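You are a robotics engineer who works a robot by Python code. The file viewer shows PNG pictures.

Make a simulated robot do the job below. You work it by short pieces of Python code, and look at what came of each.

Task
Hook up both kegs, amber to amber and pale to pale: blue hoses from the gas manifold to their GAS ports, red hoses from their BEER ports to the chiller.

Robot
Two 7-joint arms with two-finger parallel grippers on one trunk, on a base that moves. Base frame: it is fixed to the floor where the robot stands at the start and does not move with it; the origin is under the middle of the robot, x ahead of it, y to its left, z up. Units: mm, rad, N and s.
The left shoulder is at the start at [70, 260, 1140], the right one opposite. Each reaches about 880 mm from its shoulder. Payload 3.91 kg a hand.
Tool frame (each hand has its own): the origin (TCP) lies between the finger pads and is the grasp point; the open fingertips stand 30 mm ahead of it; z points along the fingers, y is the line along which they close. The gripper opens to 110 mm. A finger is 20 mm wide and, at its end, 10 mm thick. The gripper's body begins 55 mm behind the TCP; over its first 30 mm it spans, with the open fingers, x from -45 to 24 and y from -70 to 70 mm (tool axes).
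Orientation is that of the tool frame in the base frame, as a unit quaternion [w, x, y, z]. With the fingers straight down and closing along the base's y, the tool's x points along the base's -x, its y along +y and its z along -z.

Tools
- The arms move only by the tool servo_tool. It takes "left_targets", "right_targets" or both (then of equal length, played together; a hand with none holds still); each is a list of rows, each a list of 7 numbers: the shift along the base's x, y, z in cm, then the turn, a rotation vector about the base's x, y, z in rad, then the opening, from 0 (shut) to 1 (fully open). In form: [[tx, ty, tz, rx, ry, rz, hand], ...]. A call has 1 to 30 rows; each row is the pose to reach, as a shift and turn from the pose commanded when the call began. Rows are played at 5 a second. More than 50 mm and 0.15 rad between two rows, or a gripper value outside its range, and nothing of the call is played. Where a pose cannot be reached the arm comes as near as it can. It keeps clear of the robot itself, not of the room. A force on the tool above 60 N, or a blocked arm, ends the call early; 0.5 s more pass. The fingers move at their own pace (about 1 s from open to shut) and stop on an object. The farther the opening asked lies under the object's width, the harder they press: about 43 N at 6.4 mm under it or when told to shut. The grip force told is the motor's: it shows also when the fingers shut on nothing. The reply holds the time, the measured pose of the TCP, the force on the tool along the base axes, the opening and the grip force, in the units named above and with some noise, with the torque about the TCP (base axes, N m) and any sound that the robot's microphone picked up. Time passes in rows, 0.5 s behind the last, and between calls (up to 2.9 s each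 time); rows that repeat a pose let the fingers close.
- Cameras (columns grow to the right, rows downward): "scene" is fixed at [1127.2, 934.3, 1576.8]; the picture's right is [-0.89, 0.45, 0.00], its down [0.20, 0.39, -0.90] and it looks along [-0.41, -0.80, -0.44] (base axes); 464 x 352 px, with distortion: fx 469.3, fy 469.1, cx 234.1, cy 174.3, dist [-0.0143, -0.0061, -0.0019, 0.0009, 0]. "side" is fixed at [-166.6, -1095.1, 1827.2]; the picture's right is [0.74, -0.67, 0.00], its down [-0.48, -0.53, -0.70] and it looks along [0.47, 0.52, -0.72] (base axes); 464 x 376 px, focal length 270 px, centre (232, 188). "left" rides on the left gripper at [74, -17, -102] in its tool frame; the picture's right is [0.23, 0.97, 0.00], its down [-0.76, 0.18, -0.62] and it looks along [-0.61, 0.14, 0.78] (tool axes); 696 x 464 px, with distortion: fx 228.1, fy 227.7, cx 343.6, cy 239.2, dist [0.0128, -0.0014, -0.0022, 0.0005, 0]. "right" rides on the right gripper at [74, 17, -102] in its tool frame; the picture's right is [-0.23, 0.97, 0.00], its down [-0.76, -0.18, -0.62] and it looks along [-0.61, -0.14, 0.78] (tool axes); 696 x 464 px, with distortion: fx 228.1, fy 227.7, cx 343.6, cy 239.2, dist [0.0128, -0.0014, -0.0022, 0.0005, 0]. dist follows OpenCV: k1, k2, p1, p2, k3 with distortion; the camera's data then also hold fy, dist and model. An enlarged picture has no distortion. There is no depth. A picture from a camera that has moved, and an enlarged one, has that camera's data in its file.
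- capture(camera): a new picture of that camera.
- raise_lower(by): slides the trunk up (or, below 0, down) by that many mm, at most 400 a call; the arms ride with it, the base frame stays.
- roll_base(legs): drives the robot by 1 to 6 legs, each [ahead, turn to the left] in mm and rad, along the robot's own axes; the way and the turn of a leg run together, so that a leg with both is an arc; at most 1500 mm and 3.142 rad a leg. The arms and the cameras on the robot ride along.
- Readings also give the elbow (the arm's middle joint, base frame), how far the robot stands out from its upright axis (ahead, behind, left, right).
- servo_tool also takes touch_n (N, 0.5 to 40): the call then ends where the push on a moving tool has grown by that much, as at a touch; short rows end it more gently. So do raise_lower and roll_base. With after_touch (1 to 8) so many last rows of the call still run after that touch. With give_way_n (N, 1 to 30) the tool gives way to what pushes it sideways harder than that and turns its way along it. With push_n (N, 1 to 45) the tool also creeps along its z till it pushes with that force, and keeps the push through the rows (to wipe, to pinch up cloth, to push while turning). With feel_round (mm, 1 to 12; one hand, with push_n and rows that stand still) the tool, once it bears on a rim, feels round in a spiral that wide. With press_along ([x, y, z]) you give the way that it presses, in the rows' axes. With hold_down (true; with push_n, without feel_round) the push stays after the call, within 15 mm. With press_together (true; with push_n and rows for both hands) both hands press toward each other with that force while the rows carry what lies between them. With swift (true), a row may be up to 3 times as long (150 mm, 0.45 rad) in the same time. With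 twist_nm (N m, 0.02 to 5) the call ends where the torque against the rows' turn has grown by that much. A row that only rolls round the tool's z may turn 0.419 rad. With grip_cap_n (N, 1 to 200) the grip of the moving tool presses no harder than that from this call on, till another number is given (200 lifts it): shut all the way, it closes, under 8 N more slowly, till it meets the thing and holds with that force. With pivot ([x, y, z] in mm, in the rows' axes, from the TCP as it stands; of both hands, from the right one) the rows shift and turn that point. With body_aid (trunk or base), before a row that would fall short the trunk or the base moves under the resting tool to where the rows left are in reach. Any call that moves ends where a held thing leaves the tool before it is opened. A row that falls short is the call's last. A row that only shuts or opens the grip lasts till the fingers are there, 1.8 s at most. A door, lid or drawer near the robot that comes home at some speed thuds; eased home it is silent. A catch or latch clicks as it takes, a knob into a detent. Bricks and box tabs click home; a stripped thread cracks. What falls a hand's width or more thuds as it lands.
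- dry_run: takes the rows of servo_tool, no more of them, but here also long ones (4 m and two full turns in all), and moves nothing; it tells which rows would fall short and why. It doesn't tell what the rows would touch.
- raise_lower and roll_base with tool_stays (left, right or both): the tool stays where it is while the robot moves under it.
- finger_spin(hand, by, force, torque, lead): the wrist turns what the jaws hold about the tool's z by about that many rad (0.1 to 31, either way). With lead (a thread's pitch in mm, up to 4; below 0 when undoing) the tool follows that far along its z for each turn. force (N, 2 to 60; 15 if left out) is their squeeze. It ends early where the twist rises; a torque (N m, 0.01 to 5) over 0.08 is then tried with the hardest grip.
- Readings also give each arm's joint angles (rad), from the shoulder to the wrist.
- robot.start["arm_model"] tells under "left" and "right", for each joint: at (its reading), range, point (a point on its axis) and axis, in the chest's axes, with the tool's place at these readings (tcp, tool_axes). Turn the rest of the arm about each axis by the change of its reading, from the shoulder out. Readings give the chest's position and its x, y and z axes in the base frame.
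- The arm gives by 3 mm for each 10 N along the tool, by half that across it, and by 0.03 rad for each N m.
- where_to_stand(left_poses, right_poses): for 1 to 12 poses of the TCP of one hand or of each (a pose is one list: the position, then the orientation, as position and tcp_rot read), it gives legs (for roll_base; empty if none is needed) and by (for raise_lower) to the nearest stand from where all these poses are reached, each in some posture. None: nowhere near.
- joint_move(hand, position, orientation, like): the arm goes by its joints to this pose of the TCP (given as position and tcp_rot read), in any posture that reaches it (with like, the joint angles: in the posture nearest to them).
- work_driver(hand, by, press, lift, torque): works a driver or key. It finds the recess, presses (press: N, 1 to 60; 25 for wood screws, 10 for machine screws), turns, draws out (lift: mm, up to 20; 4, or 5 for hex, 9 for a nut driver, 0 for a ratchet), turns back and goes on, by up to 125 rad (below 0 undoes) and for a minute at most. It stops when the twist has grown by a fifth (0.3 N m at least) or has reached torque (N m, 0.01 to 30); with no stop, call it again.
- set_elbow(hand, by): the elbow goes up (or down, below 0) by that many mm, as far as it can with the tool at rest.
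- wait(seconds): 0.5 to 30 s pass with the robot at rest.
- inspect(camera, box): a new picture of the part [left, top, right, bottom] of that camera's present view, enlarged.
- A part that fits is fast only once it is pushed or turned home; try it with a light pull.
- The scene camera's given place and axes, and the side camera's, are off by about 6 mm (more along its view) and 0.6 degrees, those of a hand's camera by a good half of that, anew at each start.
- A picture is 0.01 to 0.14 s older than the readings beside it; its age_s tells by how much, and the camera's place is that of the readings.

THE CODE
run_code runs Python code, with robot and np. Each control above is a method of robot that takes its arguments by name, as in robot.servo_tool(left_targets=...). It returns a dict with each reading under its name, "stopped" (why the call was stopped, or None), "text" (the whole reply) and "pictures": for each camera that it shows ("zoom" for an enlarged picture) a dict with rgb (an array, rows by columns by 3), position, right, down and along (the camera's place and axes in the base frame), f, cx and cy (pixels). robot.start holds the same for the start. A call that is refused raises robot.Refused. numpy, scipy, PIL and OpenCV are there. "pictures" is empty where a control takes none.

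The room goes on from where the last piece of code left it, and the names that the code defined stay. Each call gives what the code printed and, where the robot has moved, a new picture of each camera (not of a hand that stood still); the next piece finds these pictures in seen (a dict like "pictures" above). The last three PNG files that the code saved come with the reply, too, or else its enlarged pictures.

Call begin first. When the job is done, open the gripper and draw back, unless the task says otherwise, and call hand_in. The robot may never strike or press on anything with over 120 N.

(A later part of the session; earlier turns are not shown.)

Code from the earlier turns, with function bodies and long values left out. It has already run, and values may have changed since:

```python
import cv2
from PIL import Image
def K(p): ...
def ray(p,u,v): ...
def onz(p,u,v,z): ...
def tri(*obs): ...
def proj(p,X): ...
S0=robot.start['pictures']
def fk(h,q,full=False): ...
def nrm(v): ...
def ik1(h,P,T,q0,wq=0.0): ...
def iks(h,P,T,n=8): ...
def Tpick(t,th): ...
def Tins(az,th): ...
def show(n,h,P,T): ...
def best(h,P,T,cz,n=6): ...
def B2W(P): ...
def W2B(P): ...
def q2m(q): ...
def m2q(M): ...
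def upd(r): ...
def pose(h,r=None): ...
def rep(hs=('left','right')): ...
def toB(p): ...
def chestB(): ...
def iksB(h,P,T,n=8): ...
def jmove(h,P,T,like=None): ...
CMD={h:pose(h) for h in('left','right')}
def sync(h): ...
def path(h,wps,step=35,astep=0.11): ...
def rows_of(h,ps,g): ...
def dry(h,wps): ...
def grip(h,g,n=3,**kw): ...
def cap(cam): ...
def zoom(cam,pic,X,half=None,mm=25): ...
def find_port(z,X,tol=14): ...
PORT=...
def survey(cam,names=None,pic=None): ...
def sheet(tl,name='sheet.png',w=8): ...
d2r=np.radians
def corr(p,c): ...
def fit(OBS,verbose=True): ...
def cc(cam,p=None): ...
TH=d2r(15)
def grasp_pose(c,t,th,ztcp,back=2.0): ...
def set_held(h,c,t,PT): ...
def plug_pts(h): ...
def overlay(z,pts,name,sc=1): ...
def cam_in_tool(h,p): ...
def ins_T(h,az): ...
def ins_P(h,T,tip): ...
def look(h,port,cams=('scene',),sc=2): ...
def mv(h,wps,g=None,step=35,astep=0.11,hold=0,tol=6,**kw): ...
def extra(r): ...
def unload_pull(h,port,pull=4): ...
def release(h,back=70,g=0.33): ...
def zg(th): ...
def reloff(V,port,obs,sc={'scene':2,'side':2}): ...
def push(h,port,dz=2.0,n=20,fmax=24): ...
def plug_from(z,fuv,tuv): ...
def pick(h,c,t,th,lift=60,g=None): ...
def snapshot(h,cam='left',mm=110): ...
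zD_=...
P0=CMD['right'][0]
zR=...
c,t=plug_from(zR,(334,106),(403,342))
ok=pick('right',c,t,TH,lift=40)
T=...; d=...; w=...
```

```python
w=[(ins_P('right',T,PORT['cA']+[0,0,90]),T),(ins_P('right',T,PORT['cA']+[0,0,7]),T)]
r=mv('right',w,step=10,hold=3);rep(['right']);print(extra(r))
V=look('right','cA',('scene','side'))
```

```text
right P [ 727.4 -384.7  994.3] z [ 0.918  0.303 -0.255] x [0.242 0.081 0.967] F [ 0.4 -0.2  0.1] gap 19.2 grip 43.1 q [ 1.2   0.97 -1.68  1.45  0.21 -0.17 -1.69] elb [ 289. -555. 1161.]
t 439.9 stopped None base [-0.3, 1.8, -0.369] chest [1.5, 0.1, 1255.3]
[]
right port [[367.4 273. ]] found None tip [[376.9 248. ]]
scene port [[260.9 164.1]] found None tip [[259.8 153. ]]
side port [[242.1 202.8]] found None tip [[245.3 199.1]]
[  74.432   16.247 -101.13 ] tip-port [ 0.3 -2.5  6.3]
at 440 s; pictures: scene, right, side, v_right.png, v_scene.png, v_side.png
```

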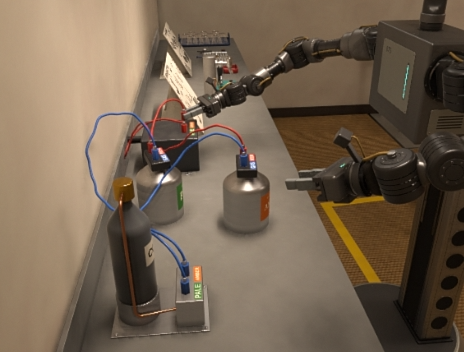

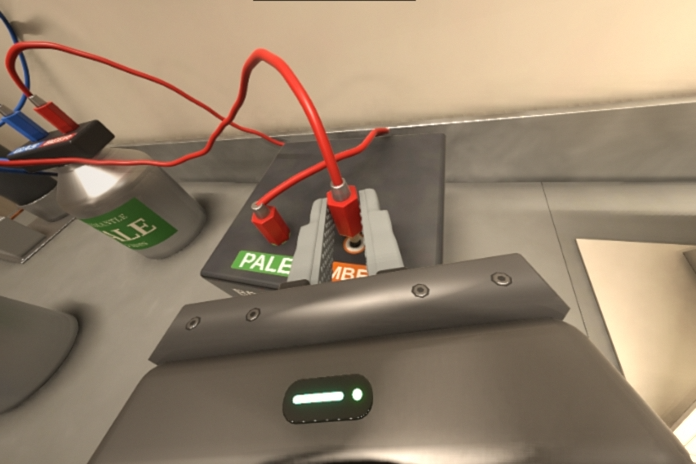

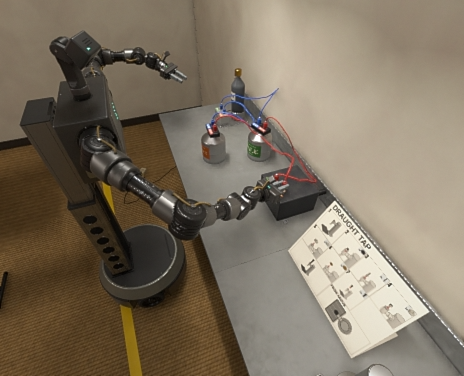

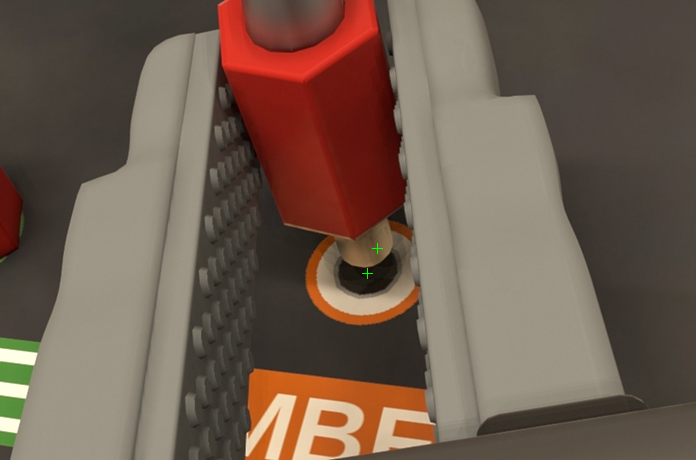

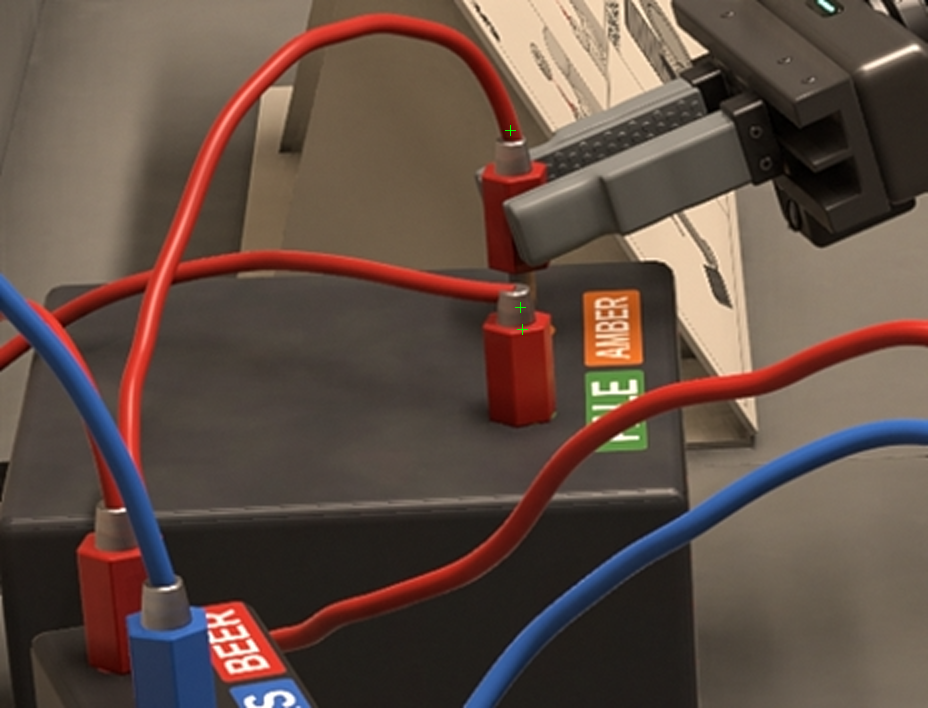

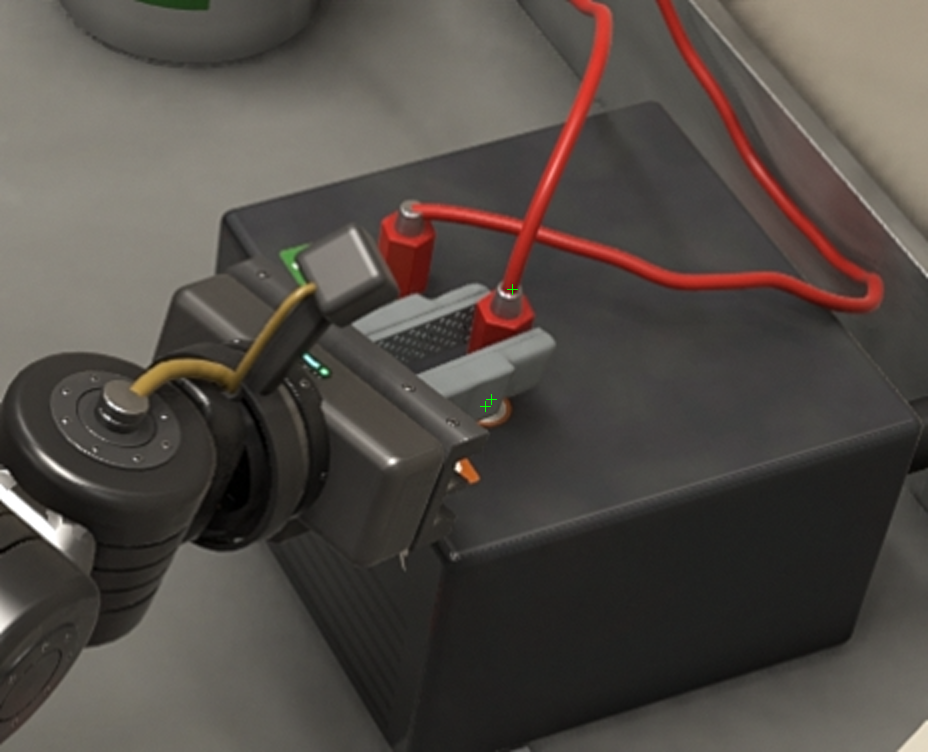

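```python
o=reloff(V,'cA',{'right':((368,243),(368,271)),'scene':((523.5,318),(523,329.5))})
mv('right',[(CMD['right'][0]-o+[0,0,3],None)],step=4,hold=2)
ok=push('right','cA');print(ok)
if ok:
    unload_pull('right','cA',pull=2.5);release('right',g=0.33)
    p=cap('right');z=zoom('right',p,PORT['cA']+[0,30,15],mm=65)
else: V=look('right','cA',('scene','side'))
```

```text
tip-port [ 0.61 -0.34  4.39] [1.2, 1.2]
cmd z 991.7 tip-port [-0.7 -2.   3.1] F [-0.1  0.4  0.3] M [-0.03  0.02 -0.01] []
cmd z 989.7 tip-port [-1.3 -1.9  1.8] F [-0.4  0.4 -0.4] M [-0.03  0.01  0.01] []
cmd z 987.7 tip-port [ 0.6 -1.9  0.8] F [-0.5 -0.1  0.1] M [-0.02  0.02 -0.05] []
cmd z 985.7 tip-port [ 0.  -2.  -2.6] F [ 0.   1.1 -0.2] M [ 0.01 -0.04 -0.03] []
cmd z 983.7 tip-port [ 0.5 -0.9 -2.9] F [2.5 0.1 1.9] M [ 0.03 -0.07  0.  ] []
cmd z 981.7 tip-port [ 1.6 -0.1 -3.6] F [2.4 1.3 3.8] M [ 0.06 -0.15  0.  ] []
cmd z 979.7 tip-port [-0.2 -1.3 -5.3] F [3.1 0.2 3.4] M [ 0.05 -0.16  0.03] []
cmd z 977.7 tip-port [ 0.3 -0.3 -8.2] F [2.2 1.  3.1] M [ 0.08 -0.17  0.01] []
cmd z 975.7 tip-port [ 0.4 -0.1 -9.5] F [1.7 0.7 4.2] M [ 0.09 -0.19  0.03] []
cmd z 973.7 tip-port [ 0.3  0.2 -8.7] F [2.1 1.  5.8] M [ 0.08 -0.2   0.03] []
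cmd z 971.7 tip-port [ 0.3  0.1 -9. ] F [1.8 0.9 8.1] M [ 0.07 -0.25 -0.01] []
cmd z 969.7 tip-port [ 0.6 -1.2 -9.8] F [2.9 0.2 9.9] M [ 0.07 -0.34  0.  ] []
cmd z 967.7 tip-port [  0.6  -1.1 -10.2] F [ 1.6 -0.9 12.4] M [ 0.04 -0.29 -0.04] []
cmd z 965.7 tip-port [  0.9  -0.4 -11.4] F [ 1.5 -1.3 13.5] M [ 0.08 -0.35  0.  ] []
cmd z 963.7 tip-port [  1.8  -0.1 -15.9] F [ 0.5 -0.4 12.4] M [ 0.05 -0.24 -0.02] ['heard: snap']
cmd z 961.7 tip-port [  1.8  -0.1 -16. ] F [ 1.2  0.5 15. ] M [ 0.04 -0.25  0.  ] []
True
pull: cmd 971.4 [  1.7  -0.2 -16. ] [3.8 0.1 0.9]
pull: cmd 972.9 [  1.6  -0.2 -16. ] [ 2.5 -0.3 -0.5]
pull: cmd 974.4 [  1.5  -1.3 -16.2] [ 1.4 -0.4 -4. ]
rest [  1.5  -1.2 -16.1] [ 3.5 -0.1  0.6]
[] [-0.9  0.4 -0.4]
at 459 s; pictures: scene, right, side, 752_zoom.png
```

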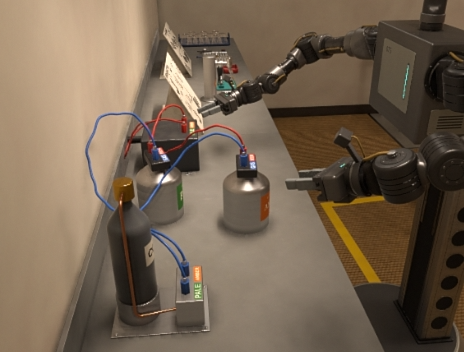

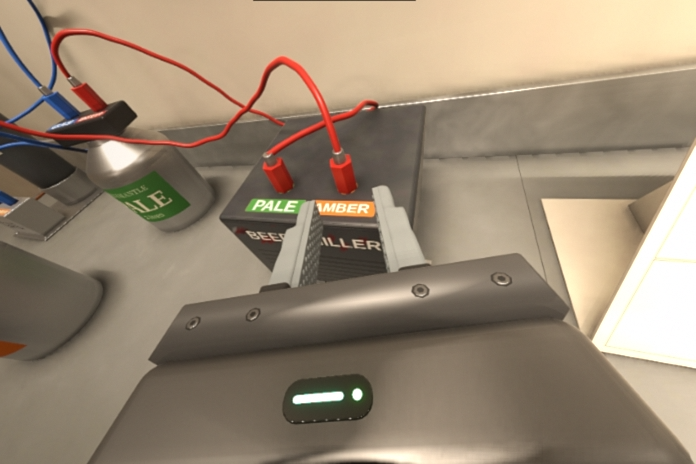

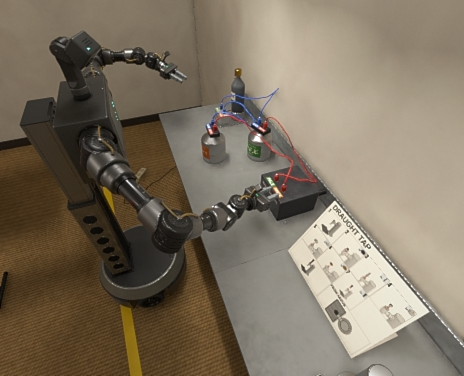

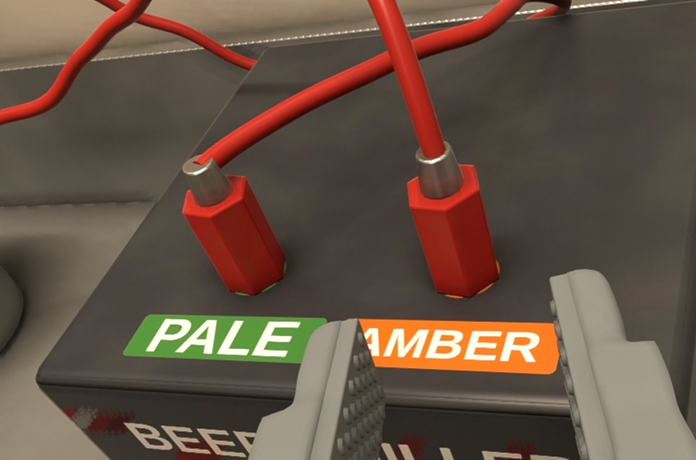

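```python
w=[([600,-420,1060],None),([520,-330,1200],Tins(0.6,d2r(25)))]
d=dry('right',w)['text'];print(d)
if 'every row' in d: r=mv('right',w,step=25,hold=1);print(extra(r))
grip('right',1.0,3);grip('left',1.0,3)
r=upd(robot.wait(seconds=3));print(extra(r));rep()
tl=[]
for cam,n in[('left','mP'),('left','mA'),('left','aG'),('left','pG'),('right','aB'),('right','pB'),('right','cP'),('right','cA')]:
    z=cc(cam,zoom(cam,cap(cam),PORT[n]+[0,0,15],mm=45))
    im=overlay(z,[PORT[n],PORT[n]+[0,0,30],PORT[n]+[0,0,40]],None);cv2.putText(im,n,(10,40),0,1.2,(255,255,0),2);tl.append(cv2.resize(im,(464,307)))
sheet(tl,w=4)
a=S0['scene']['rgb'];b=cap('scene')['rgb'];a2=S0['side']['rgb'];b2=cap('side')['rgb']
Image.fromarray(cv2.resize(np.hstack([(a//2+b//2)[:352],(a2//2+b2//2)[:352]]),None,fx=2,fy=2,interpolation=cv2.INTER_CUBIC)).save('blend.png')
```

```text
every row is in reach
[]
[]
left P [ 498.7  480.6 1148.3] z [ 0.658 -0.671 -0.342] x [ 0.243 -0.24   0.94 ] F [ 0.2 -0.6 -0.2] gap 110.1 grip 0.0 q [ 1.33  1.65 -1.41  1.86 -0.34  0.55 -1.79] elb [  74.  639. 1261.]
right P [ 519.7 -331.  1199.9] z [ 0.77   0.484 -0.416] x [0.352 0.223 0.909] F [ 1.  -0.   0.6] gap 110.0 grip 0.0 q [ 1.65  1.42 -1.4   2.29 -0.66 -0.19 -1.29] elb [ 156. -629. 1272.]
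t 468.2 stopped None base [-0.3, 1.8, -0.369] chest [-0.4, -0.7, 1258.3]
at 468 s; pictures: scene, right, left, side, sheet.png, blend.png
```

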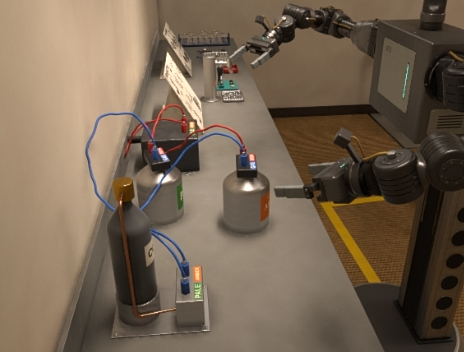

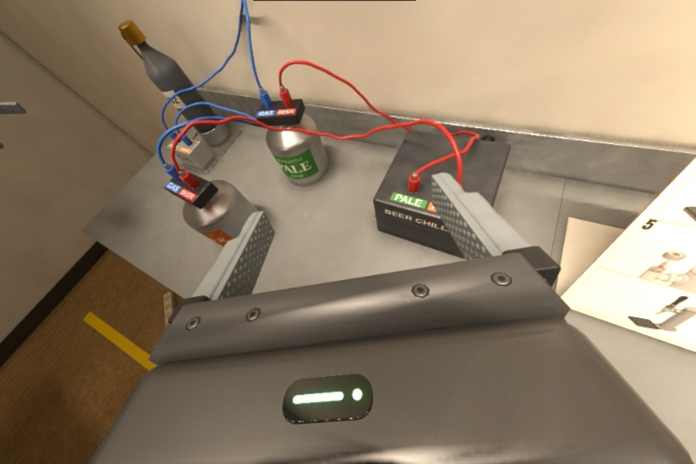

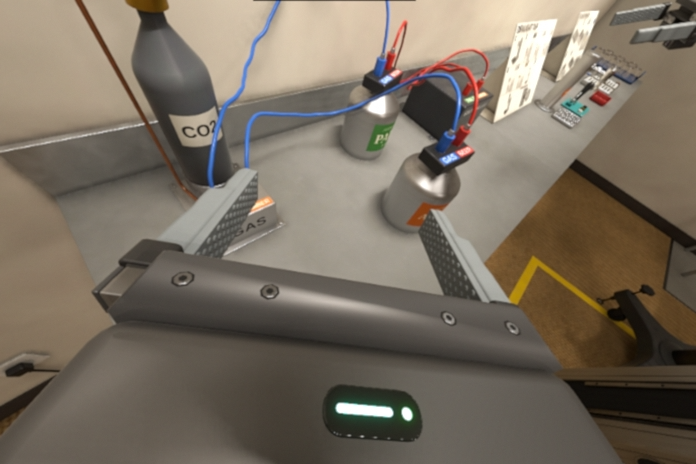

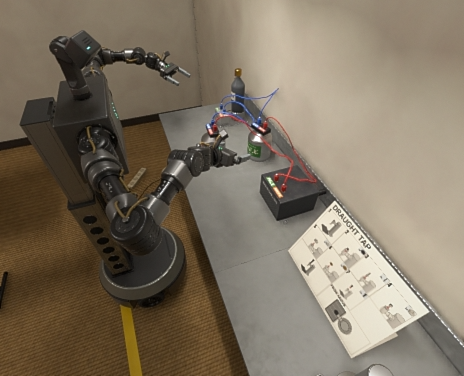

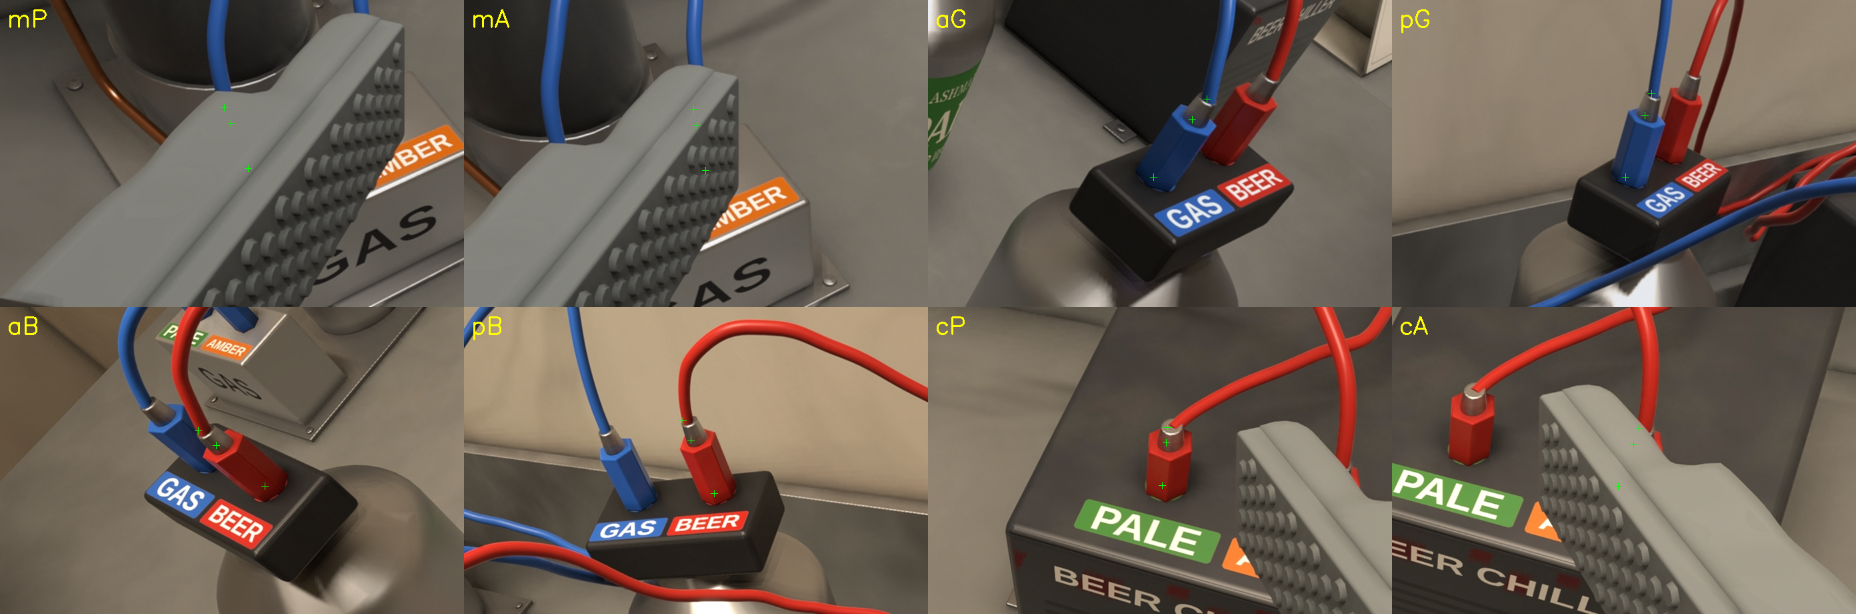

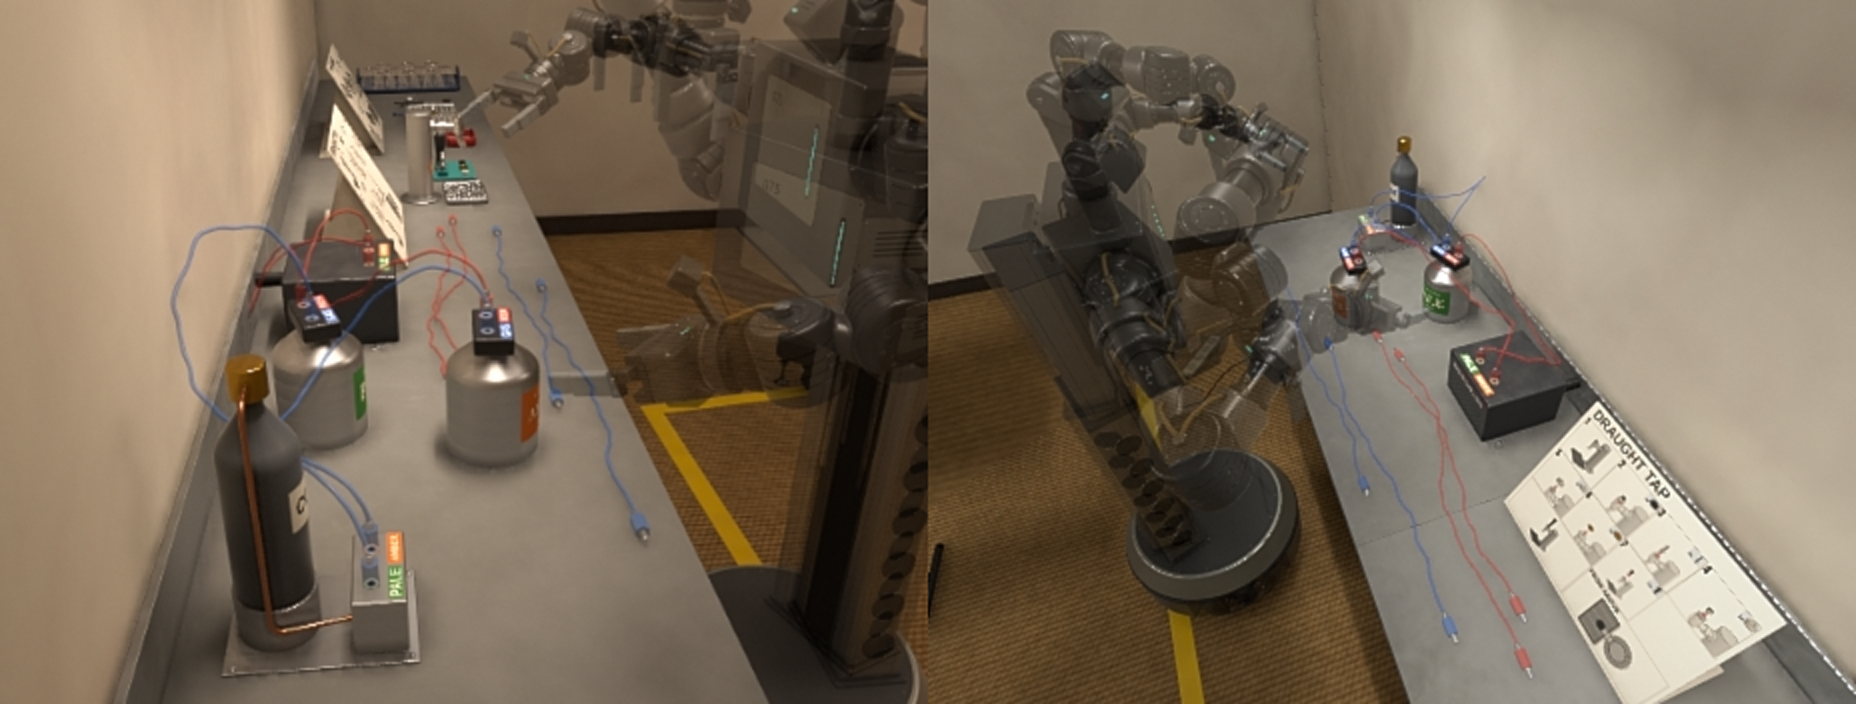

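```python
z=zoom('scene',cap('scene'),(PORT['mA']+PORT['mP'])/2+[0,0,20],mm=70)
z=zoom('side',cap('side'),(PORT['cA']+PORT['cP'])/2+[0,0,20],mm=70)
z=zoom('side',cap('side'),(PORT['mA']+PORT['mP'])/2+[0,0,20],mm=70)
```

```text
at 468 s; pictures: 779_zoom.png, 781_zoom.png, 783_zoom.png
```

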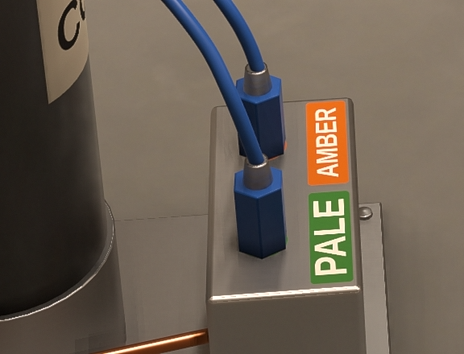

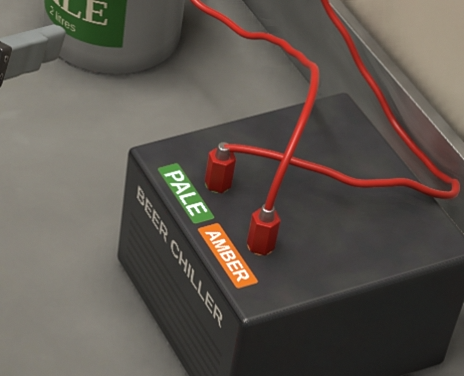

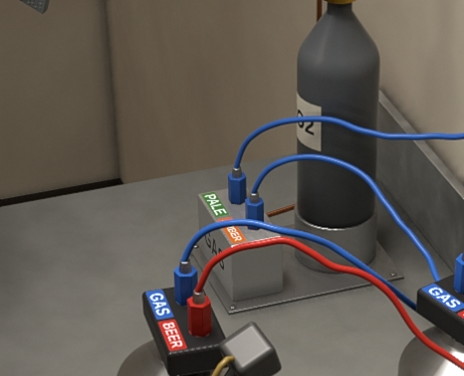

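Request:
hand_in()

```text
Handed in.
```

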